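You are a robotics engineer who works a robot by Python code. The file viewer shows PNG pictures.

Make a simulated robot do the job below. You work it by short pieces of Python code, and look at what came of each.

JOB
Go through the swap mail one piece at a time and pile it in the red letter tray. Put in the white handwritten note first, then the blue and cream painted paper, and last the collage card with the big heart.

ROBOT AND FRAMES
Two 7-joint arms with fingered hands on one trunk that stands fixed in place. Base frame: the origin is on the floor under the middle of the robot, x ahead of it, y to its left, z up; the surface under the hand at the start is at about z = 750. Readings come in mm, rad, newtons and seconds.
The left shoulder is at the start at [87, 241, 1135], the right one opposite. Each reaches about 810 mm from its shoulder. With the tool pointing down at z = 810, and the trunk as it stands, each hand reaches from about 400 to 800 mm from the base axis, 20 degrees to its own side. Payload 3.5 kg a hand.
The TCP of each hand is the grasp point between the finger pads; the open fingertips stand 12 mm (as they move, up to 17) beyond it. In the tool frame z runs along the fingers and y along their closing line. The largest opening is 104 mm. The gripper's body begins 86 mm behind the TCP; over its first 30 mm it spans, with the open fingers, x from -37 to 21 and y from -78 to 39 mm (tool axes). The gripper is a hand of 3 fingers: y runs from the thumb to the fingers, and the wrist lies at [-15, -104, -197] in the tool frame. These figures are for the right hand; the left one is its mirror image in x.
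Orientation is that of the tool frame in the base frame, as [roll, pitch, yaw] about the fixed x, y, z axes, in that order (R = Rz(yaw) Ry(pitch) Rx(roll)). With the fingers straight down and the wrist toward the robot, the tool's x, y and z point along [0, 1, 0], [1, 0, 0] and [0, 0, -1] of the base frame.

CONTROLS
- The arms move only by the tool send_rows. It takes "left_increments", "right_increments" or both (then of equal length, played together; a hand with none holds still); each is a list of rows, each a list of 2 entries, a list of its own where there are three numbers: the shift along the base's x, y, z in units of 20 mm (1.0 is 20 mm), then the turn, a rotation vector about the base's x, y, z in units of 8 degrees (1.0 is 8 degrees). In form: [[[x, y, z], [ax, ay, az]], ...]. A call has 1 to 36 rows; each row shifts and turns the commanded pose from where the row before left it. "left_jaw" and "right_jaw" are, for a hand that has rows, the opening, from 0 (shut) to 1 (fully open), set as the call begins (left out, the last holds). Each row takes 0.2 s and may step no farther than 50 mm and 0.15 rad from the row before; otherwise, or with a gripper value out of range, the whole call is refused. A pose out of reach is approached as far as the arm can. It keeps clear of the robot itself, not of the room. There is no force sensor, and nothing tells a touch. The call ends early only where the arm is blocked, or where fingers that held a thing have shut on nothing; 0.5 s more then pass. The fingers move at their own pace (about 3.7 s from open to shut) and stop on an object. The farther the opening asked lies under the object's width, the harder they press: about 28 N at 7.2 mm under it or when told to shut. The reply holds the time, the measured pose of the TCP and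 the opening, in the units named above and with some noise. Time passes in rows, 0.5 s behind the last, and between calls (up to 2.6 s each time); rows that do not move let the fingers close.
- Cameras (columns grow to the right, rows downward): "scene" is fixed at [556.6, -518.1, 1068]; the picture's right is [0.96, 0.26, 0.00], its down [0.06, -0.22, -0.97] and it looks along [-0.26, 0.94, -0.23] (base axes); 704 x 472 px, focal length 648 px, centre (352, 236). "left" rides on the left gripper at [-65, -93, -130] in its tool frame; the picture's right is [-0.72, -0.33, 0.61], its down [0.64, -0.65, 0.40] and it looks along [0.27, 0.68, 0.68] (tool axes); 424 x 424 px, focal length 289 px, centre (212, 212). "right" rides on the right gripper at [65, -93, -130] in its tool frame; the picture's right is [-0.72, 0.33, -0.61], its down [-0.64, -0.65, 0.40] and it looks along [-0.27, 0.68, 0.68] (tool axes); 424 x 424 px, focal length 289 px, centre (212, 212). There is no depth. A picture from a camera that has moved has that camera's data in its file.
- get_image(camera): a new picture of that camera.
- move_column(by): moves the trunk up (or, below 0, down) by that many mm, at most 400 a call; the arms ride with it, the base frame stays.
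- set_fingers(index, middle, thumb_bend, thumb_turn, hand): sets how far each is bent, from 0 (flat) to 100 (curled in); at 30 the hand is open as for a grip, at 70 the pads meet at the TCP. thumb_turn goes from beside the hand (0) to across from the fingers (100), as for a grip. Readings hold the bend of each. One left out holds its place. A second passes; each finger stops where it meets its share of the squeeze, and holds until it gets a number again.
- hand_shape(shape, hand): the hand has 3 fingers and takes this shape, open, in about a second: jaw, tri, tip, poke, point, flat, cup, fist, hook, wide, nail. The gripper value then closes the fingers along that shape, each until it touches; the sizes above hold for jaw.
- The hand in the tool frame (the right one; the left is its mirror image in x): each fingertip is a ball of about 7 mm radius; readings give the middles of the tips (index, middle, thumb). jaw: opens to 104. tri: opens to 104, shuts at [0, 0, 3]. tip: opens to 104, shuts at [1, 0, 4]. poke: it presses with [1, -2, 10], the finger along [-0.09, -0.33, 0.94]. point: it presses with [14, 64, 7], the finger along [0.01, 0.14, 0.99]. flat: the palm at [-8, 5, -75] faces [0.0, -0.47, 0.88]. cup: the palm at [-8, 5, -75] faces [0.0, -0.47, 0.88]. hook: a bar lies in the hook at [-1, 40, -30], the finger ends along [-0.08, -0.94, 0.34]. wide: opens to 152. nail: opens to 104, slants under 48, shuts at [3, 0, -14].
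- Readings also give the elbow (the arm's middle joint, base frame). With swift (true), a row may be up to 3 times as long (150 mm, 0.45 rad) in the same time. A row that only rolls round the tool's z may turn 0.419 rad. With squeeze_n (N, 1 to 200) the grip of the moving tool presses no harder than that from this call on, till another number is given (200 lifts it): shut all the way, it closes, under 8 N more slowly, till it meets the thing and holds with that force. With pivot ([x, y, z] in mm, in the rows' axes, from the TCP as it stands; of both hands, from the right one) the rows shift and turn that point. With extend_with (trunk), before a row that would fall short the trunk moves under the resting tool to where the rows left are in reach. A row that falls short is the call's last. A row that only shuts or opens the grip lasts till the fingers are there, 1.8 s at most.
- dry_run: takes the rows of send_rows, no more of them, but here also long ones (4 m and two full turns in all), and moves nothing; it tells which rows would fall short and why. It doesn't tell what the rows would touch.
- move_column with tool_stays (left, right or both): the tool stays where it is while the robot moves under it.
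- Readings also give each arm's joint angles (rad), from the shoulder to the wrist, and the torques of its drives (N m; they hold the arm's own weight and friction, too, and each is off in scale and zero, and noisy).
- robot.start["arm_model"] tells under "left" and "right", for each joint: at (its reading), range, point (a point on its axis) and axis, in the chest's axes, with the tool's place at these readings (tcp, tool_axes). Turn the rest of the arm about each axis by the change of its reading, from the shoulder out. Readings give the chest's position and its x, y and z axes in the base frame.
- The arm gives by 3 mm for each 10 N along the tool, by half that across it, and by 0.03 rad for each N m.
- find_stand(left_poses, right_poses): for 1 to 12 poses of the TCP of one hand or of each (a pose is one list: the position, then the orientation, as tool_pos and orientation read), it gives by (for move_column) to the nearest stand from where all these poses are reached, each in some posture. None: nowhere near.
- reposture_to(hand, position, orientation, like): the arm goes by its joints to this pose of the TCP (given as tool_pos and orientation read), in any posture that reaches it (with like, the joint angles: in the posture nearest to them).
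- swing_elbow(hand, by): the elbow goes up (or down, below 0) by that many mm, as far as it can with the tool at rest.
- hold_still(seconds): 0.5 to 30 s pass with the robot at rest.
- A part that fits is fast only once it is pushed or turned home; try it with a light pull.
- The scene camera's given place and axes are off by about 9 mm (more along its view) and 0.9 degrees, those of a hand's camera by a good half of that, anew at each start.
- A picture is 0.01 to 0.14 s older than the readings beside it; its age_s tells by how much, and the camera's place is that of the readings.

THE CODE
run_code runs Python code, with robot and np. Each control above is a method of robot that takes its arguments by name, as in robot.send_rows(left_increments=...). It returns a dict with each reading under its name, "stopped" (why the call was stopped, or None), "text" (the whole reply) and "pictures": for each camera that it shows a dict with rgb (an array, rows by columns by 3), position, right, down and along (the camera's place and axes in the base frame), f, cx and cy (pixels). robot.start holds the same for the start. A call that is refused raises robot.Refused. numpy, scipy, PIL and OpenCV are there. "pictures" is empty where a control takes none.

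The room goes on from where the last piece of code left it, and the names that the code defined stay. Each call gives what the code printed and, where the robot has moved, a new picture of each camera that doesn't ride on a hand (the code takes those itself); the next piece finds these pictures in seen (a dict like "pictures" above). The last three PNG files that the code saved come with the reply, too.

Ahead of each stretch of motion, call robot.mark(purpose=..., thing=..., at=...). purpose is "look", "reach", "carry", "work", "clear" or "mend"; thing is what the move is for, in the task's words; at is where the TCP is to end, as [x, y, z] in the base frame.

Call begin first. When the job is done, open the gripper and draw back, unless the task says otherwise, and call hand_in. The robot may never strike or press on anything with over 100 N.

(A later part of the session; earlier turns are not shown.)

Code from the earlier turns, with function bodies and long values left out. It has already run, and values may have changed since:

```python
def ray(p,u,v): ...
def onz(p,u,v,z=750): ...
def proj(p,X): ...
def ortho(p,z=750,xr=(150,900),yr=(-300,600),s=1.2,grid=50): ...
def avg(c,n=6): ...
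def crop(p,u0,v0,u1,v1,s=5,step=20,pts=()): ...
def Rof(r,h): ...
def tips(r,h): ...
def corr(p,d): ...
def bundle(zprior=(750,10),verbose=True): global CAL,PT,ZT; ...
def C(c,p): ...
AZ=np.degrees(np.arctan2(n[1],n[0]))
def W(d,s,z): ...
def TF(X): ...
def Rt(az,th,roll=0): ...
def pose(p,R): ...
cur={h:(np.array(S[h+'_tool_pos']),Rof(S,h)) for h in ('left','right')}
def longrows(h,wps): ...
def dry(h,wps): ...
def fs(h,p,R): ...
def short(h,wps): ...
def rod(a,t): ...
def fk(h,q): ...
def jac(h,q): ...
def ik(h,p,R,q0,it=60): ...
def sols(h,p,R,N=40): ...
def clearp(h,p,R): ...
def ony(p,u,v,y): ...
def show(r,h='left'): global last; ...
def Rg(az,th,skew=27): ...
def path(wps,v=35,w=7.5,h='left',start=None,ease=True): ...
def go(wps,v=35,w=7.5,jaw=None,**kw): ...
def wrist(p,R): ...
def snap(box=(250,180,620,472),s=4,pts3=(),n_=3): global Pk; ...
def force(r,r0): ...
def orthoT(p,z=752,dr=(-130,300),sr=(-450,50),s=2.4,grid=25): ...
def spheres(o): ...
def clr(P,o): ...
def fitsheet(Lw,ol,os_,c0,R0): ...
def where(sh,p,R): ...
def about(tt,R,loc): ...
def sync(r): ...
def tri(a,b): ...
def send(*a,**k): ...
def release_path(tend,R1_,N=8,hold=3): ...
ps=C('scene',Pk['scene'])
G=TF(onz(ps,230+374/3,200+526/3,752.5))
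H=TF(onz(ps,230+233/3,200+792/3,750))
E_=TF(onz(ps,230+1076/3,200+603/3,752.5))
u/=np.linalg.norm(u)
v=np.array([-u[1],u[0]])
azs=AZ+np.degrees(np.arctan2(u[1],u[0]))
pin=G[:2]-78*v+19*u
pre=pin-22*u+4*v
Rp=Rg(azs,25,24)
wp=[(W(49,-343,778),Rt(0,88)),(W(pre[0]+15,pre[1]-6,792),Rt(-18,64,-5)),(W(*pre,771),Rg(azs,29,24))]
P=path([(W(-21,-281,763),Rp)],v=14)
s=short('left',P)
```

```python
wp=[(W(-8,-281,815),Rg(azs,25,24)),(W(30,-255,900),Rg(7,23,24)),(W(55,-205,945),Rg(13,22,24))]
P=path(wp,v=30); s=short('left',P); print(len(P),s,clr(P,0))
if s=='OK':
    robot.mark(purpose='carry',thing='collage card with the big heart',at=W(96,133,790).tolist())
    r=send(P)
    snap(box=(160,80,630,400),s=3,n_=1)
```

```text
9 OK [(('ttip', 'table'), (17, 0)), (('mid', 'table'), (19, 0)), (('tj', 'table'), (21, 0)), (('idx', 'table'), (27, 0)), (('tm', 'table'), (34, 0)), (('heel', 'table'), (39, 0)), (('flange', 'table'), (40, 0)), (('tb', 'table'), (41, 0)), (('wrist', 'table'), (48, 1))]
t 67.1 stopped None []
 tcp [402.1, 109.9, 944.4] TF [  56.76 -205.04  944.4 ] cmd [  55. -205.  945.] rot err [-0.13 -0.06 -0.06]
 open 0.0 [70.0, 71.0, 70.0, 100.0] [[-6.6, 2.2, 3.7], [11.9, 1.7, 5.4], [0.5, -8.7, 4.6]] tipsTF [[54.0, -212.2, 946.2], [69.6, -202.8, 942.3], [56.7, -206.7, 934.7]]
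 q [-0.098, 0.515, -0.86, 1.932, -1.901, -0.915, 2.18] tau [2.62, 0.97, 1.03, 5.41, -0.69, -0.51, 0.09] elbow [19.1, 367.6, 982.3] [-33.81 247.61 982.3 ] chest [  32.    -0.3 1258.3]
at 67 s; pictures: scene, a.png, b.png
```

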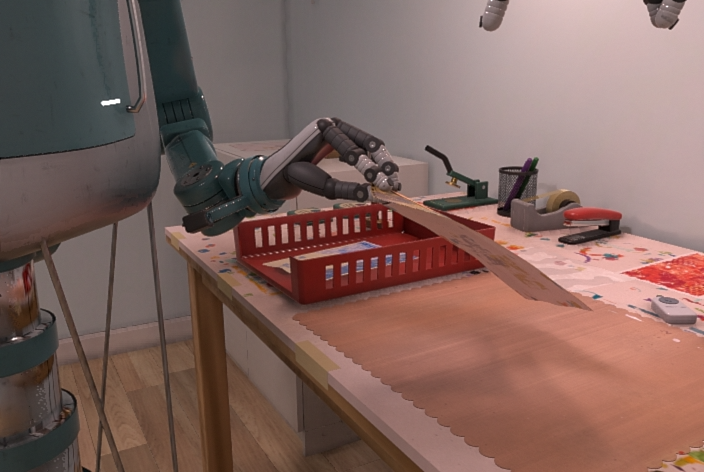

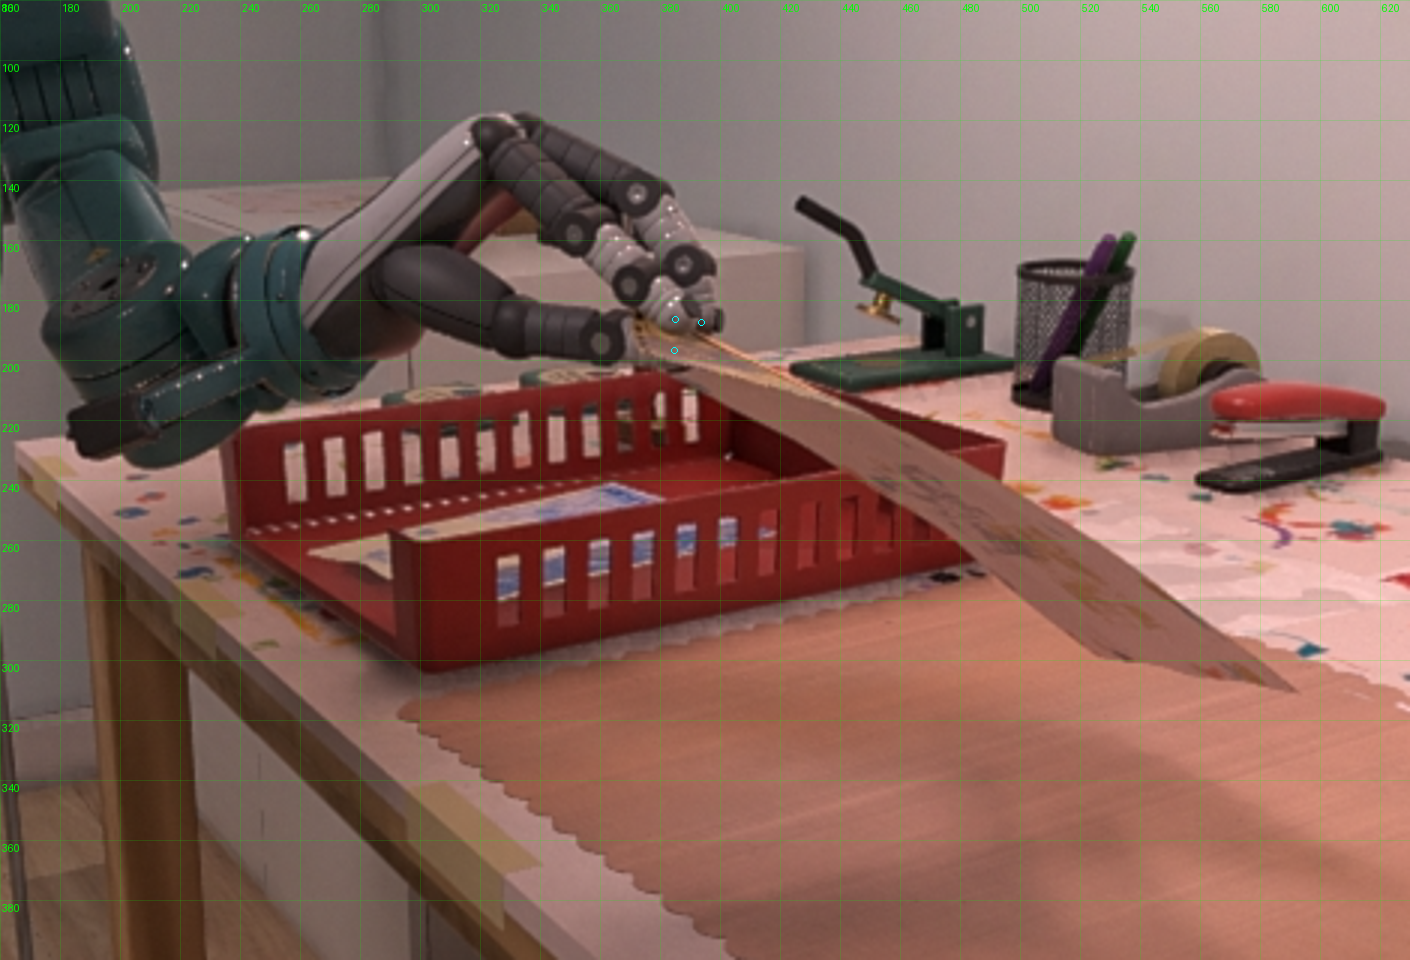

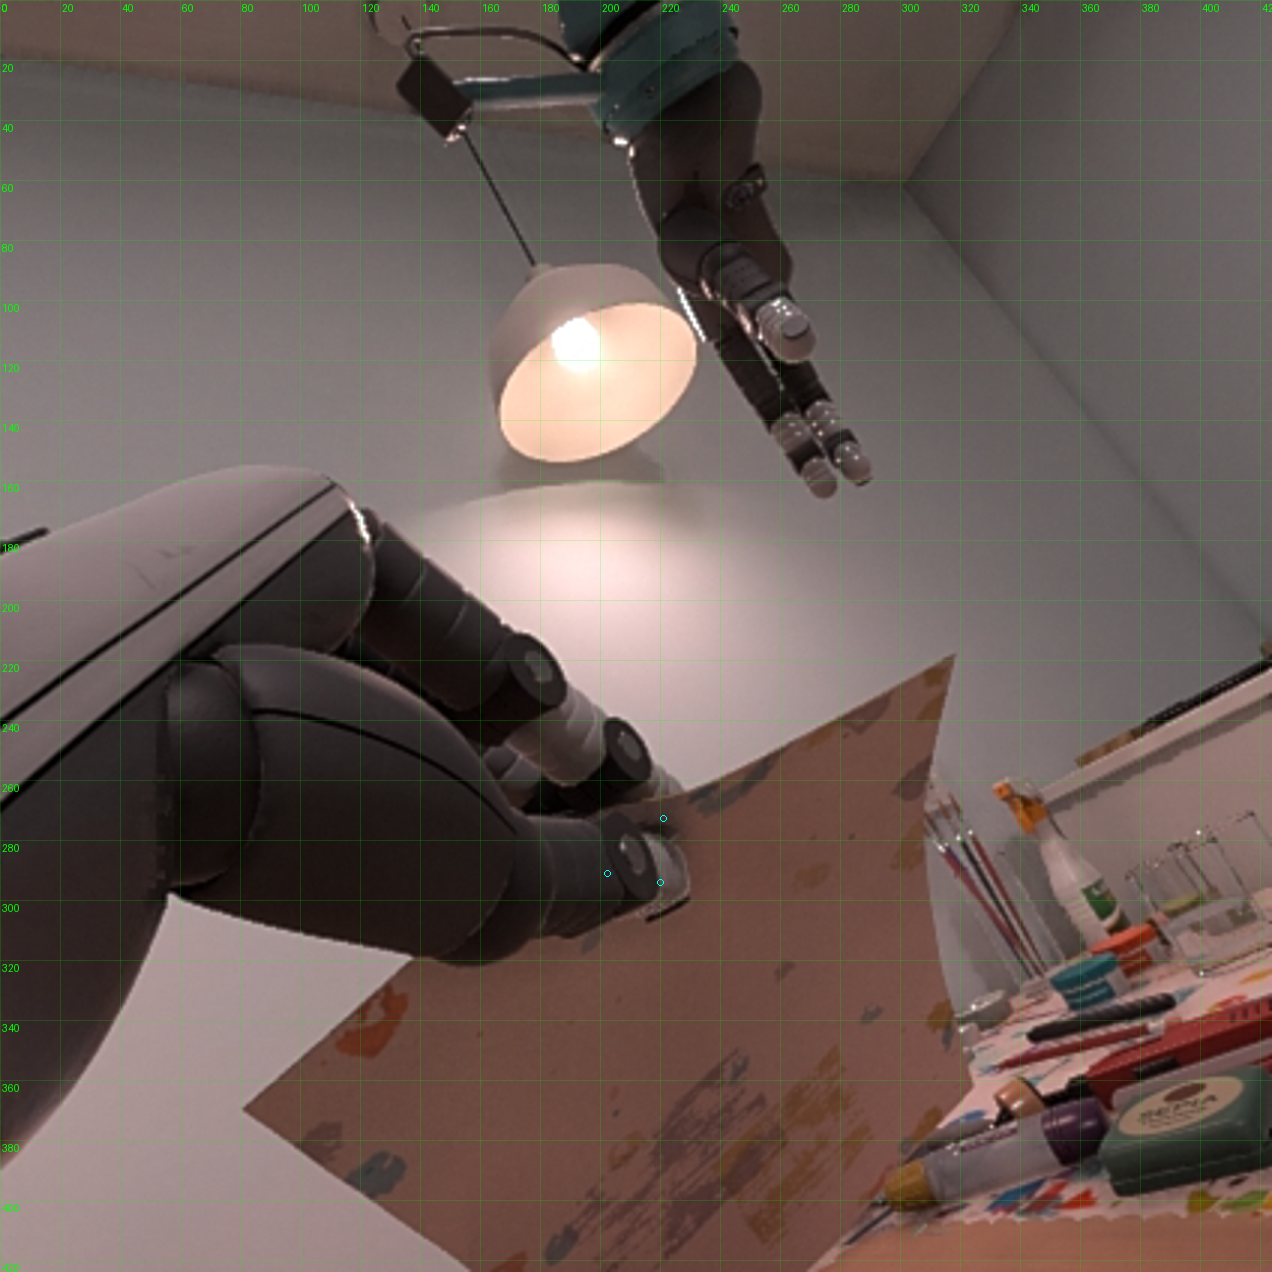

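```python
FR=np.mean(tri((325,361.7),(593.7,311.3)),0); NR=np.mean(tri((319,217.3),(370.5,184)),0); print(FR,NR,np.linalg.norm(FR-NR))
o,d=ray(C('scene',Pk['scene']),526.5,299)
X=[TF(o+d*t) for t in range(700,850)]; FL=min(X,key=lambda x:abs(np.linalg.norm(x-FR)-150)); print(FL)
mid=(FL+FR)/2-TF(cur['left'][0]); azc=AZ+np.degrees(np.arctan2(mid[1],mid[0])); print(mid,azc)
azf=float(np.clip(13+(53-azc),42,50)); print(azf)
wp=[(W(88,-90,974),Rg(25,22,24)),(W(122,70,972),Rg(azf-6,23,24)),(W(130,126,948),Rg(azf-.5,24,24)),(W(130,131,915),Rg(azf,25,24))]
P=path(wp,v=35); P2_=path([(W(120,131,880),Rg(azf,28,24)),(W(102,131,835),Rg(azf,34,24)),(W(94,131,792),Rg(azf,40,24))],start=P[-1])
s=short('left',P+P2_); print(len(P),s,clr(P+P2_,0))
if s=='OK' and FL[2]>798:
    r=send(P)
    snap(box=(150,80,520,340),s=4,n_=1)
```

```text
[ 185.26 -362.05  841.07] [   9.   -263.21  954.68] 231.8333367207438
[ 234.09 -225.8   801.58]
[ 154.68  -88.93 -123.68] 14.855823112001254
50.0
13 OK [(('tj', 'sill'), (17, 18)), (('ttip', 'floor'), (19, 18)), (('tj', 'floor'), (20, 18)), (('tm', 'sill'), (24, 18)), (('ttip', 'table'), (25, 18)), (('tj', 'table'), (26, 18)), (('mid', 'floor'), (26, 18)), (('ttip', 'sill'), (29, 18)), (('idx', 'floor'), (31, 18))]
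t 70.2 stopped None []
 tcp [218.9, 399.6, 915.8] TF [130.61 129.68 915.8 ] cmd [130. 131. 915.] rot err [ 0.08 -0.18 -0.13]
 open 0.0 [70.0, 71.0, 70.0, 100.0] [[-6.6, 2.2, 3.7], [11.2, 0.3, 5.7], [0.5, -8.7, 4.6]] tipsTF [[132.8, 122.3, 917.5], [138.9, 138.4, 912.0], [131.1, 128.3, 906.1]]
 q [-0.803, 0.824, -0.504, 1.962, -1.803, -1.637, 2.496] tau [-3.87, 4.34, 0.81, 3.85, -0.59, -0.54, 0.02] elbow [-101.8, 452.3, 1101.5] [ -60.04  392.88 1101.5 ] chest [  31.8   -0.2 1258.6]
at 70 s; pictures: scene, a.png, b.png
```

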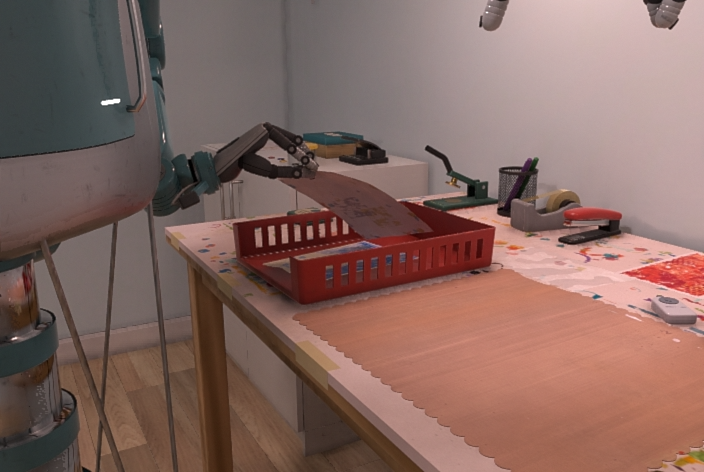

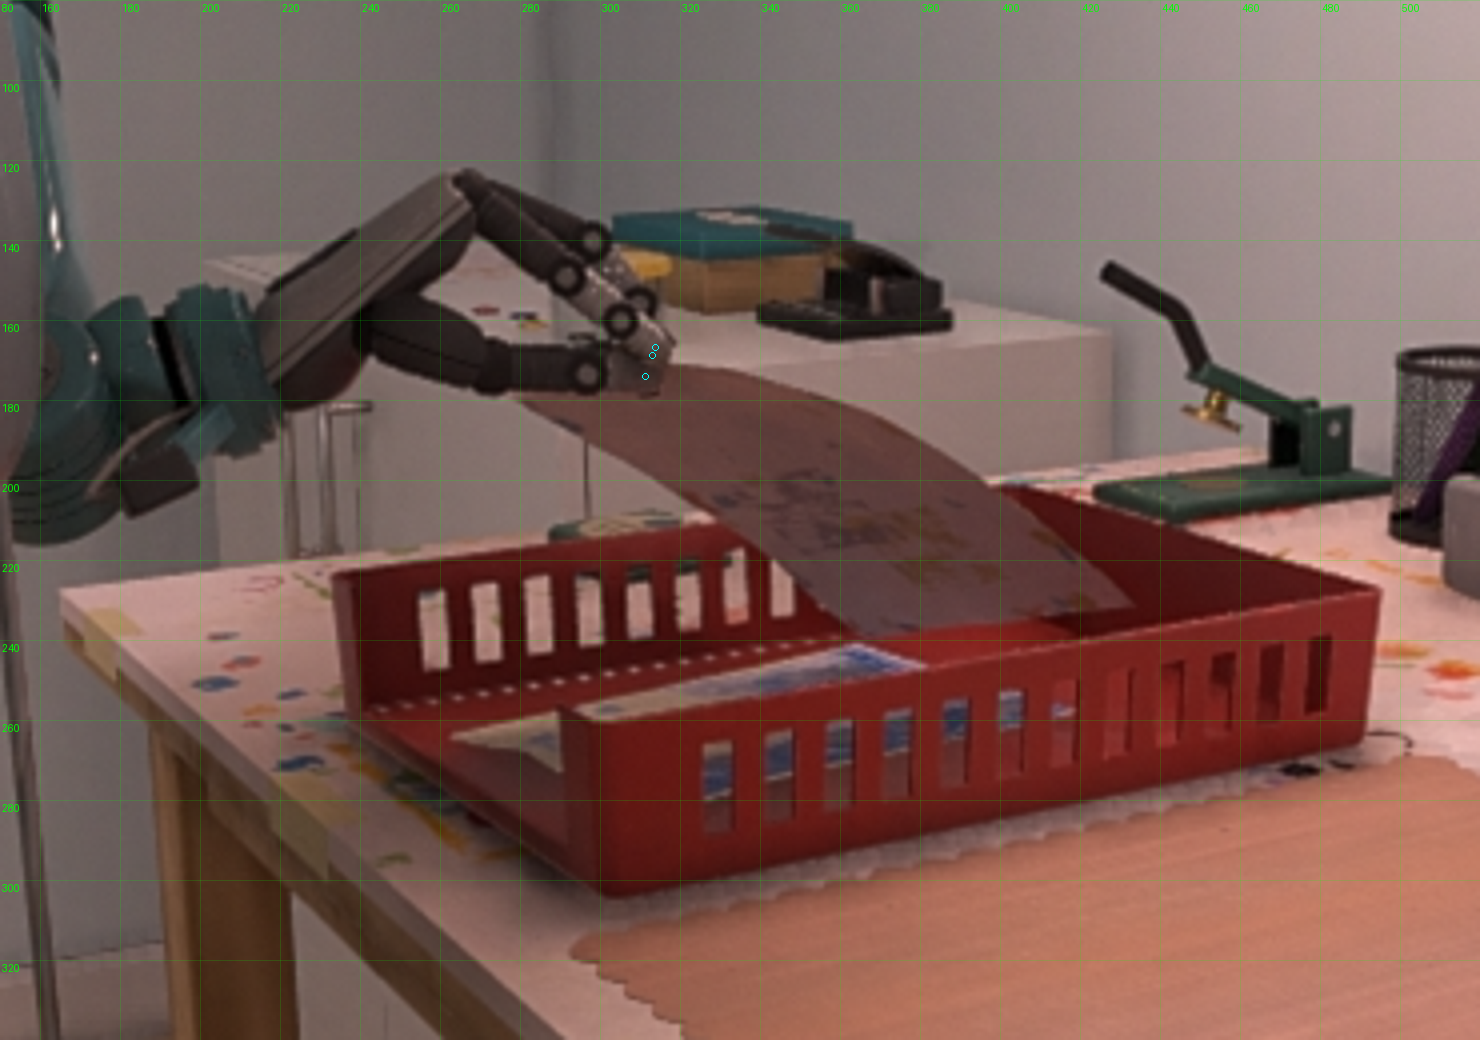

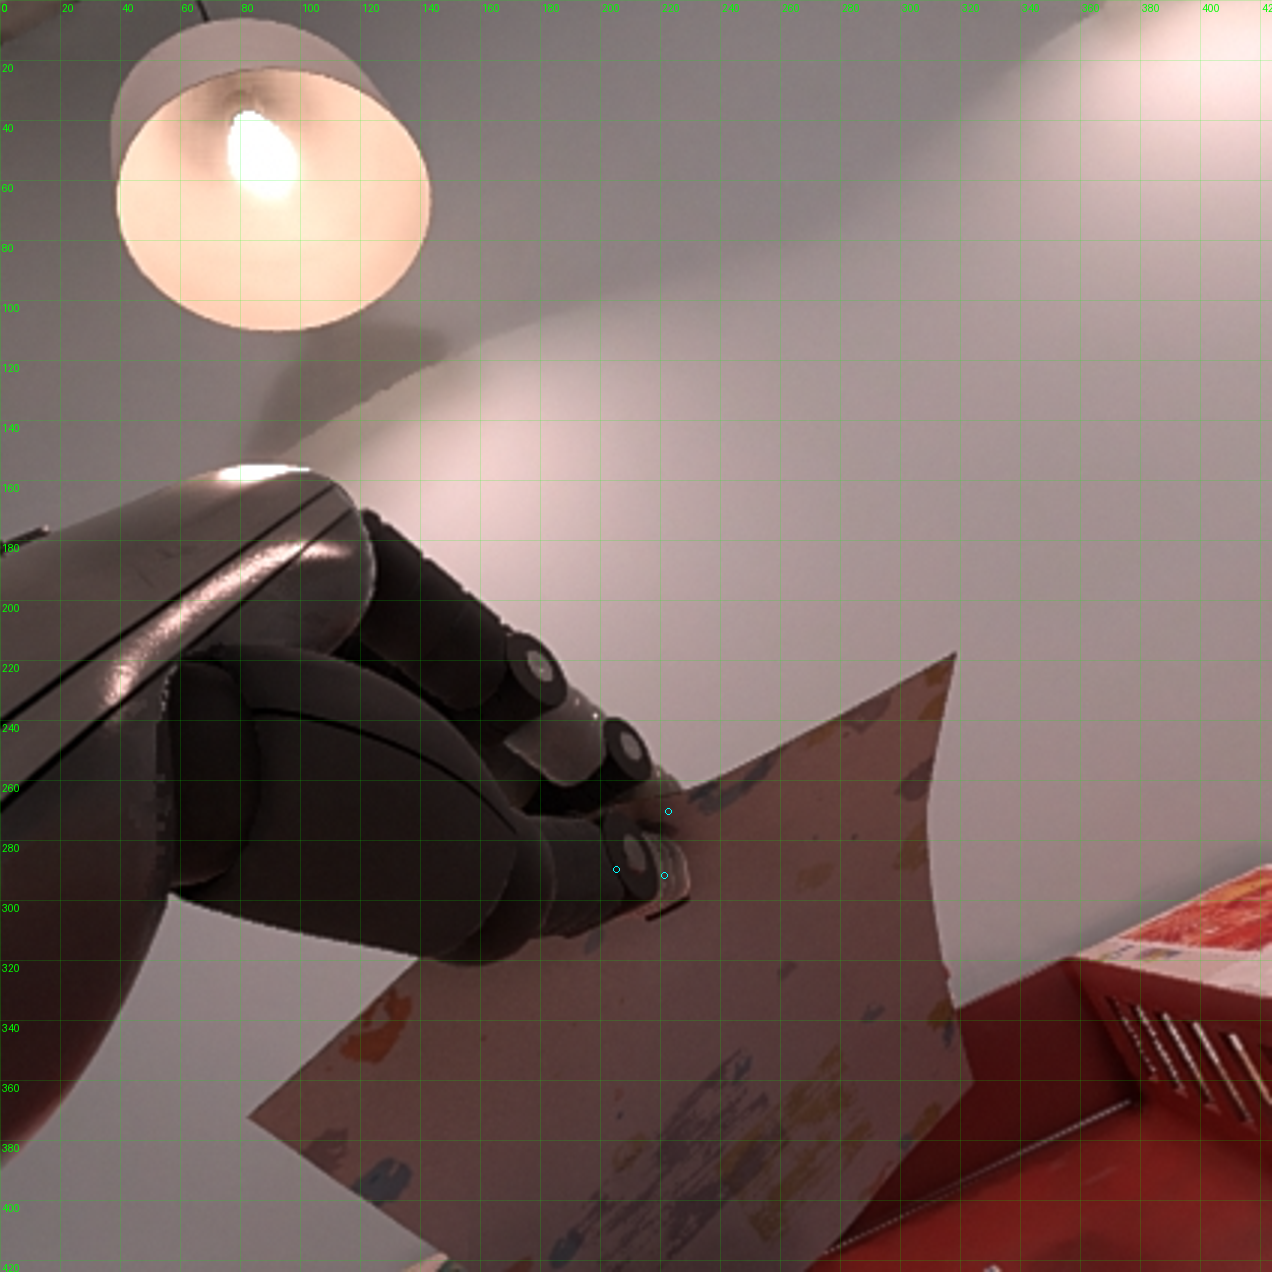

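```python
P=path([(W(116,131,880),Rg(49.5,28,24)),(W(99,131,835),Rg(48.5,34,24)),(W(94,131,791),Rg(48,40,24))],v=24)
s=short('left',P); print(len(P),s,clr(P,0))
if s=='OK':
    robot.mark(purpose='carry',thing='collage card with the big heart',at=P[-1][0].tolist())
    r=send(P)
    snap(box=(150,120,520,340),s=4,n_=1)
```

```text
7 OK [(('tj', 'sill'), (16, 6)), (('ttip', 'floor'), (18, 6)), (('tj', 'floor'), (19, 6)), (('tm', 'sill'), (23, 6)), (('ttip', 'table'), (24, 6)), (('tj', 'table'), (25, 6)), (('mid', 'floor'), (25, 6)), (('ttip', 'sill'), (29, 6)), (('idx', 'floor'), (30, 6))]
t 72.1 stopped None []
 tcp [194.3, 374.2, 790.8] TF [ 95.26 128.96 790.8 ] cmd [ 94. 131. 791.] rot err [ 0.11 -0.37 -0.06]
 open 0.0 [70.0, 71.0, 70.0, 100.0] [[-6.6, 2.2, 3.7], [12.1, 2.1, 4.8], [-0.1, -8.3, 3.8]] tipsTF [[97.6, 121.5, 792.1], [103.2, 138.5, 786.4], [92.7, 127.1, 782.2]]
 q [-0.654, 0.656, -0.637, 1.621, -1.74, -1.487, 2.737] tau [-4.01, 3.94, 0.27, 3.1, -0.52, -0.64, 0.03] elbow [-98.7, 410.2, 1053.8] [ -87.48  360.8  1053.8 ] chest [  31.9   -0.3 1258.6]
at 72 s; pictures: scene, a.png, b.png
```

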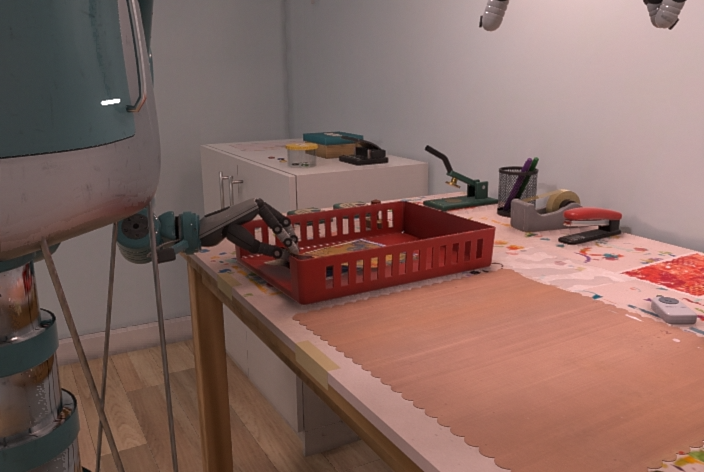

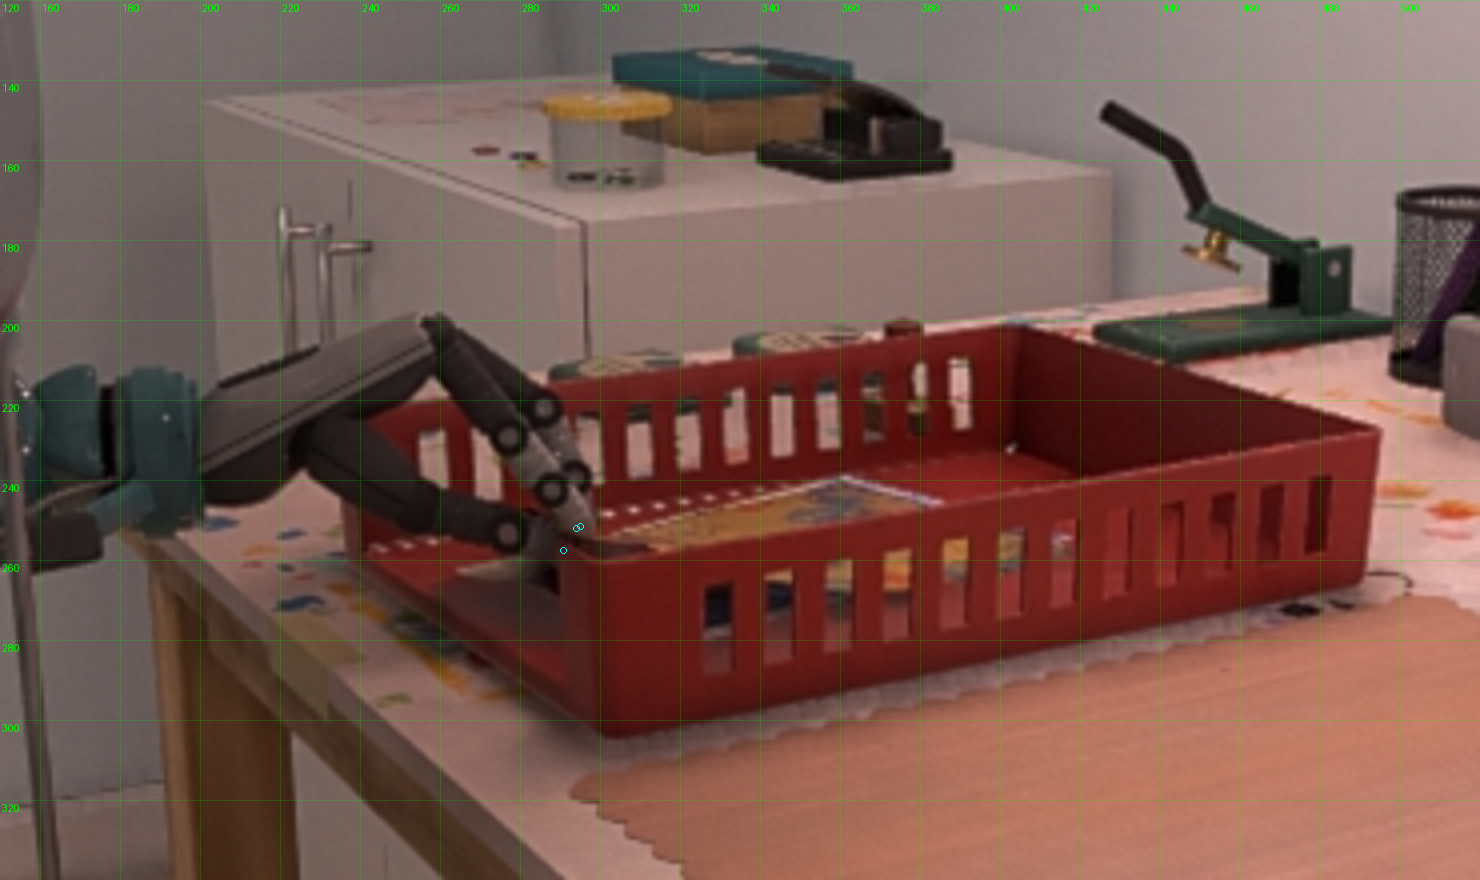

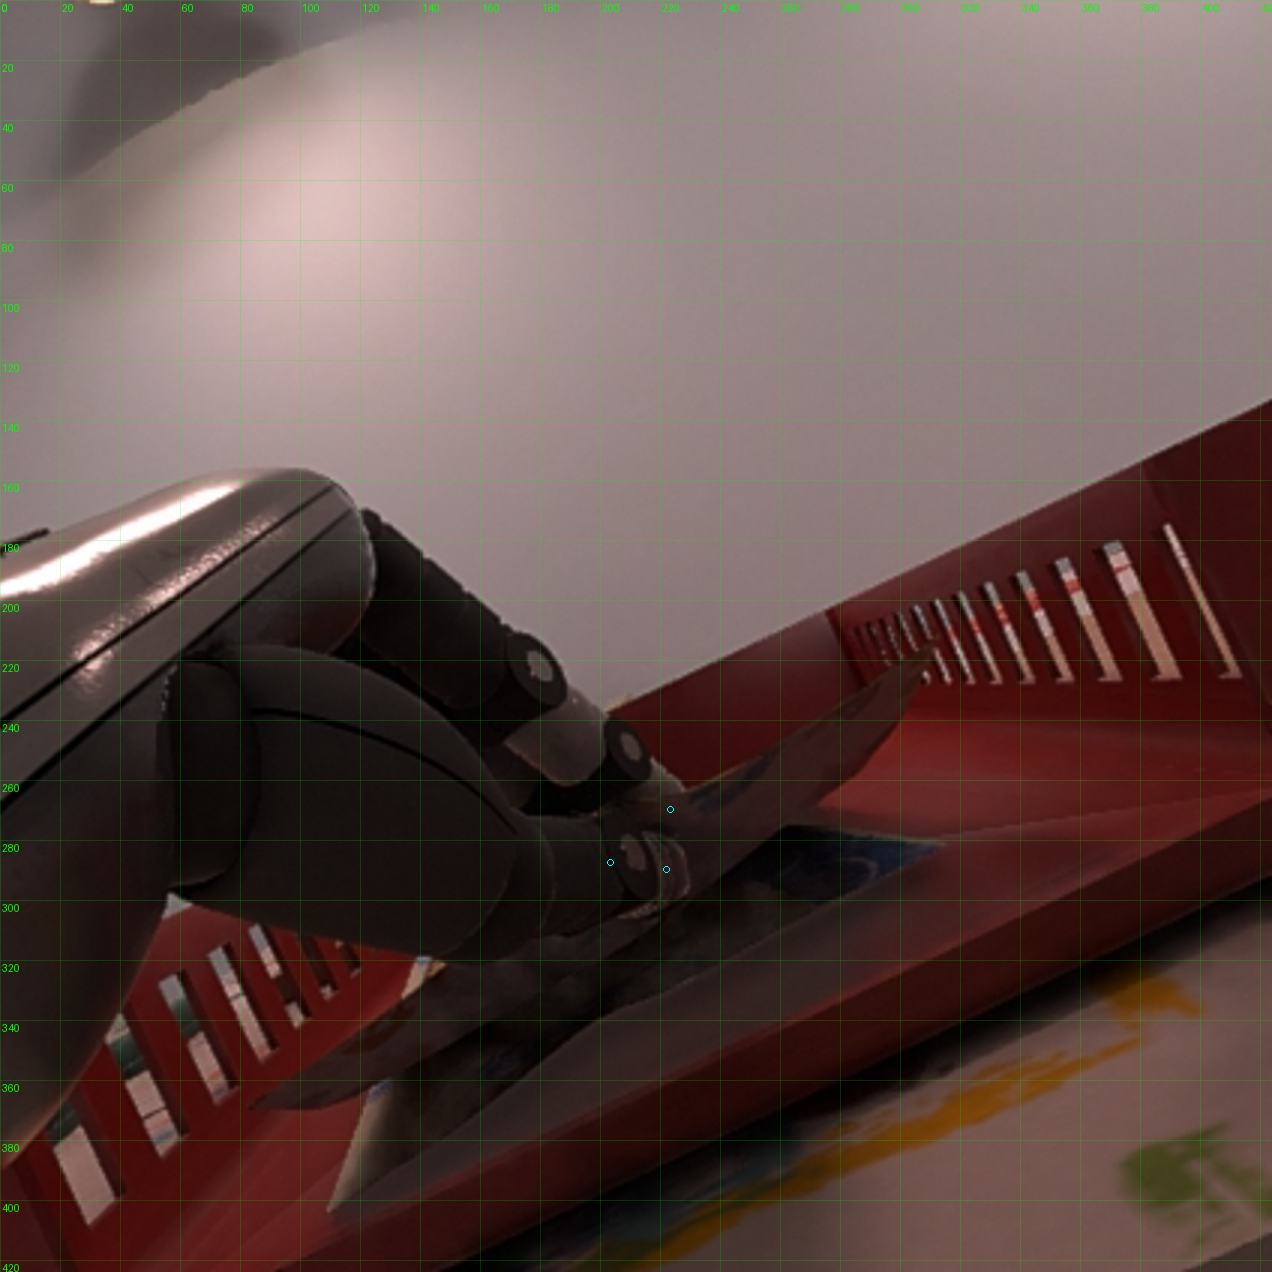

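```python
P=release_path(W(87,130,775),Rt(26,87))
s=short('left',P+[(W(118,122,815),Rt(24,87)),(W(170,150,900),Rt(10,88))]); print(len(P),s,clr(P[-1:],62))
if short('left',P)=='OK':
    robot.mark(purpose='clear',thing='collage card with the big heart',at=P[-1][0].tolist())
    r=send(P,jaw=0.6)
    snap(box=(150,120,520,340),s=4,n_=1); orthoT(C('left',Pk['left']),z=758,dr=(0,420),sr=(-150,300)).save('c.png')
```

```text
11 OK [(('ttip', 'floor'), (9, 0)), (('ttip', 'sill'), (11, 0)), (('idx', 'floor'), (12, 0)), (('mid', 'floor'), (12, 0)), (('ttip', 'table'), (15, 0)), (('idx', 'table'), (18, 0)), (('mid', 'table'), (18, 0)), (('tj', 'sill'), (19, 0)), (('tj', 'floor'), (22, 0))]
t 74.8 stopped None []
 tcp [213.5, 380.6, 779.7] TF [113.4  119.98 779.7 ] cmd [112.17 120.74 779.51] rot err [ 0.24 -0.09 -0.15]
 open 60.4 [46.0, 46.0, 48.0, 100.0] [[-6.5, 39.7, 3.7], [11.1, 37.9, 3.9], [0.3, -38.9, 2.4]] tipsTF [[149.0, 100.9, 778.2], [153.0, 118.2, 777.9], [76.9, 132.8, 775.1]]
 q [-0.703, 1.218, -0.459, 2.232, -0.487, -1.059, 1.953] tau [-0.19, 5.69, 1.93, 3.22, -0.57, -0.12, 0.07] elbow [-11.0, 521.3, 1156.3] [  53.02  377.96 1156.3 ] chest [  32.    -0.3 1258.2]
at 75 s; pictures: scene, a.png, b.png, c.png
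```

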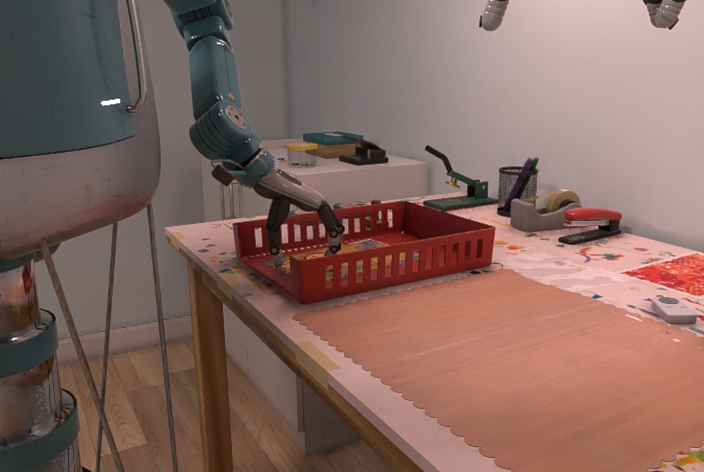

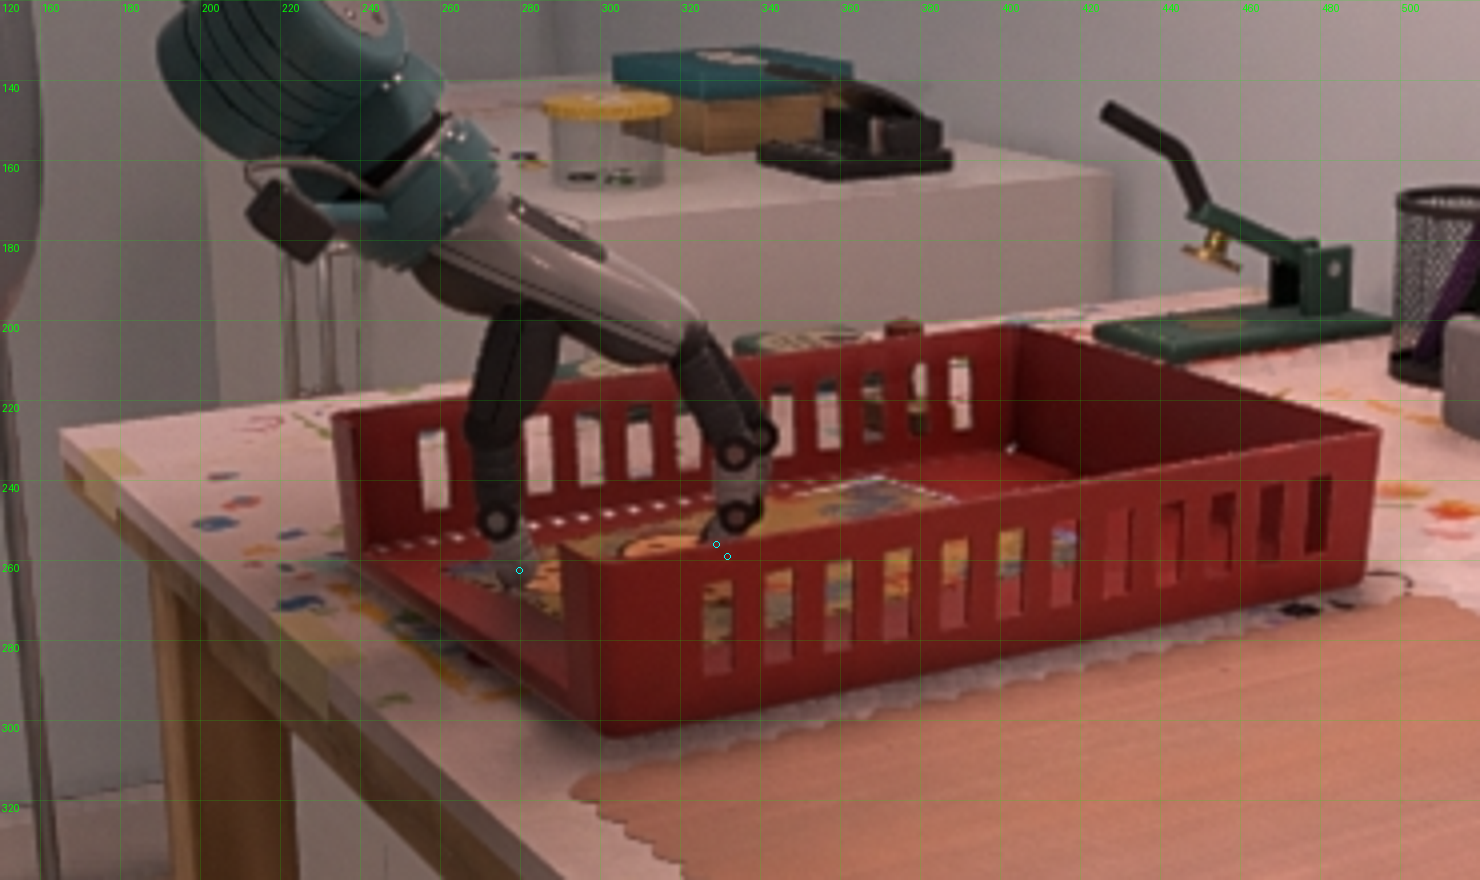

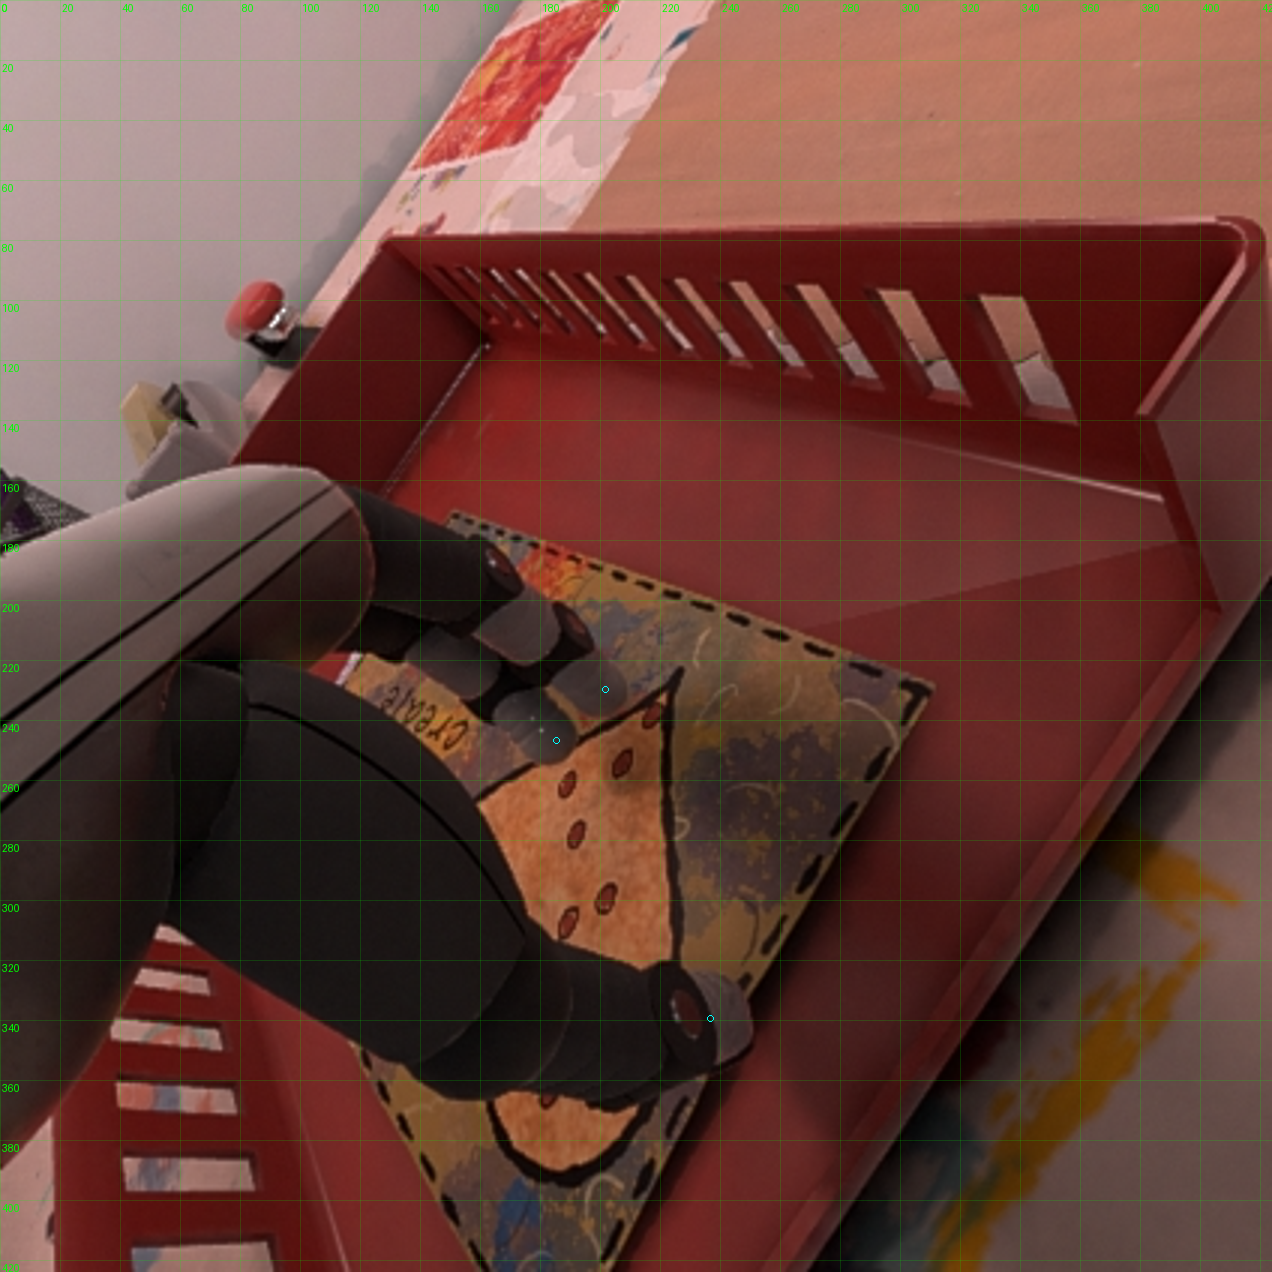

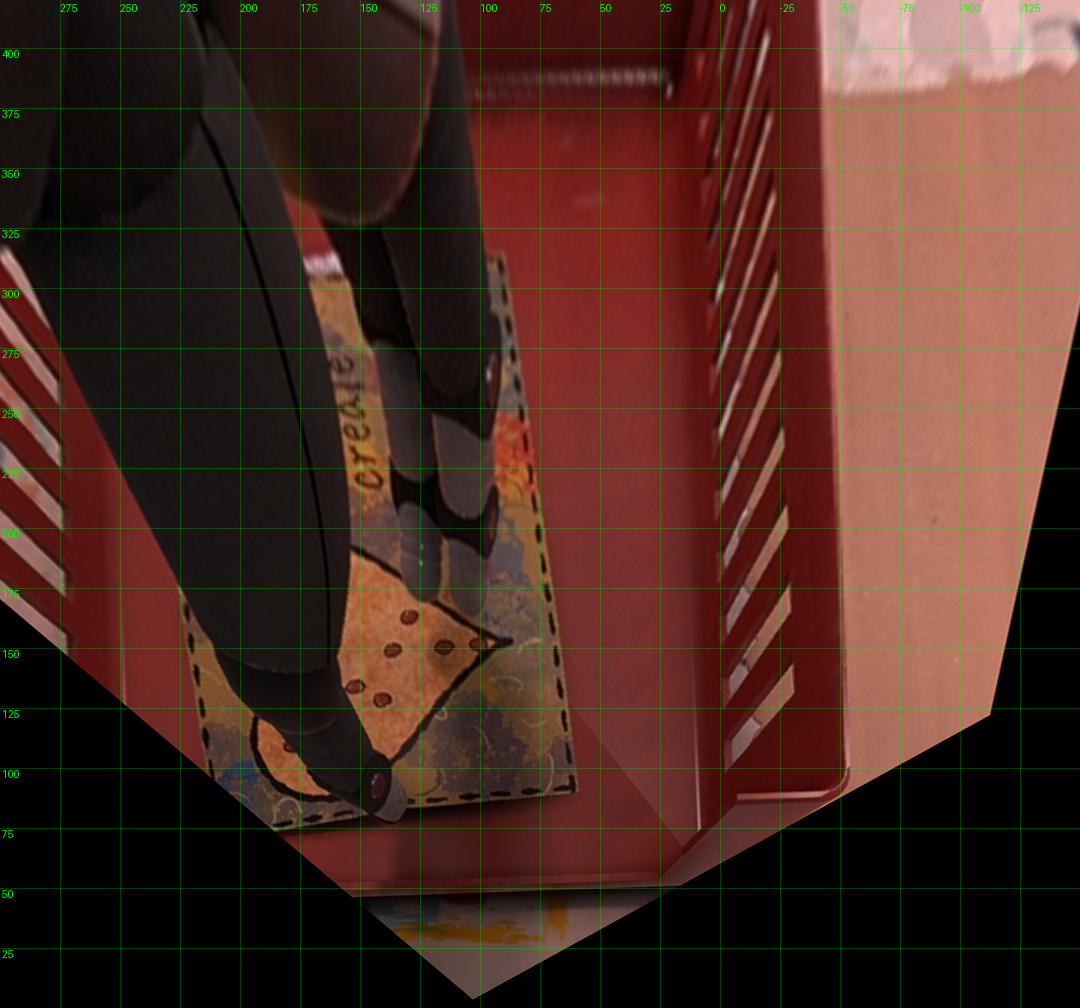

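```python
P=path([(W(115,126,825),Rt(24,85)),(W(110,190,900),Rt(18,78)),(W(100,250,935),Rt(15,72))],v=35)
s=short('left',P); print(len(P),s,clr(P,90))
if s=='OK':
    robot.mark(purpose='clear',thing='red letter tray',at=P[-1][0].tolist())
    r=send(P,jaw=1.0)
    snap(box=(150,120,520,340),s=4,n_=3); orthoT(C('left',Pk['left']),z=758,dr=(0,420),sr=(-150,300)).save('c.png')
```

```text
8 OK [(('ttip', 'sill'), (15, 0)), (('ttip', 'floor'), (21, 0)), (('ttip', 'table'), (27, 0)), (('idx', 'floor'), (27, 0)), (('mid', 'floor'), (27, 0)), (('tj', 'sill'), (29, 0)), (('idx', 'table'), (33, 0)), (('mid', 'table'), (33, 0)), (('tj', 'floor'), (35, 0))]
t 76.9 stopped None []
 tcp [111.7, 464.2, 936.0] TF [ 99.96 251.03 936.  ] cmd [100. 250. 935.] rot err [-0.14 -0.12 -0.03]
 open 103.8 [30.0, 30.0, 33.0, 97.0] [[-5.6, 57.8, 2.8], [10.6, 58.9, 4.5], [-0.1, -60.3, 1.6]] tipsTF [[145.6, 218.5, 951.3], [155.1, 231.8, 950.0], [50.6, 279.1, 915.8]]
 q [-0.761, 1.906, -1.326, 2.354, -1.306, -1.695, 2.854] tau [0.67, 6.47, -2.19, 1.1, -0.3, -0.8, 0.07] elbow [111.2, 534.8, 1298.5] [ 149.31  301.52 1298.5 ] chest [  32.    -0.3 1258.8]
at 77 s; pictures: scene, a.png, b.png, c.png
```

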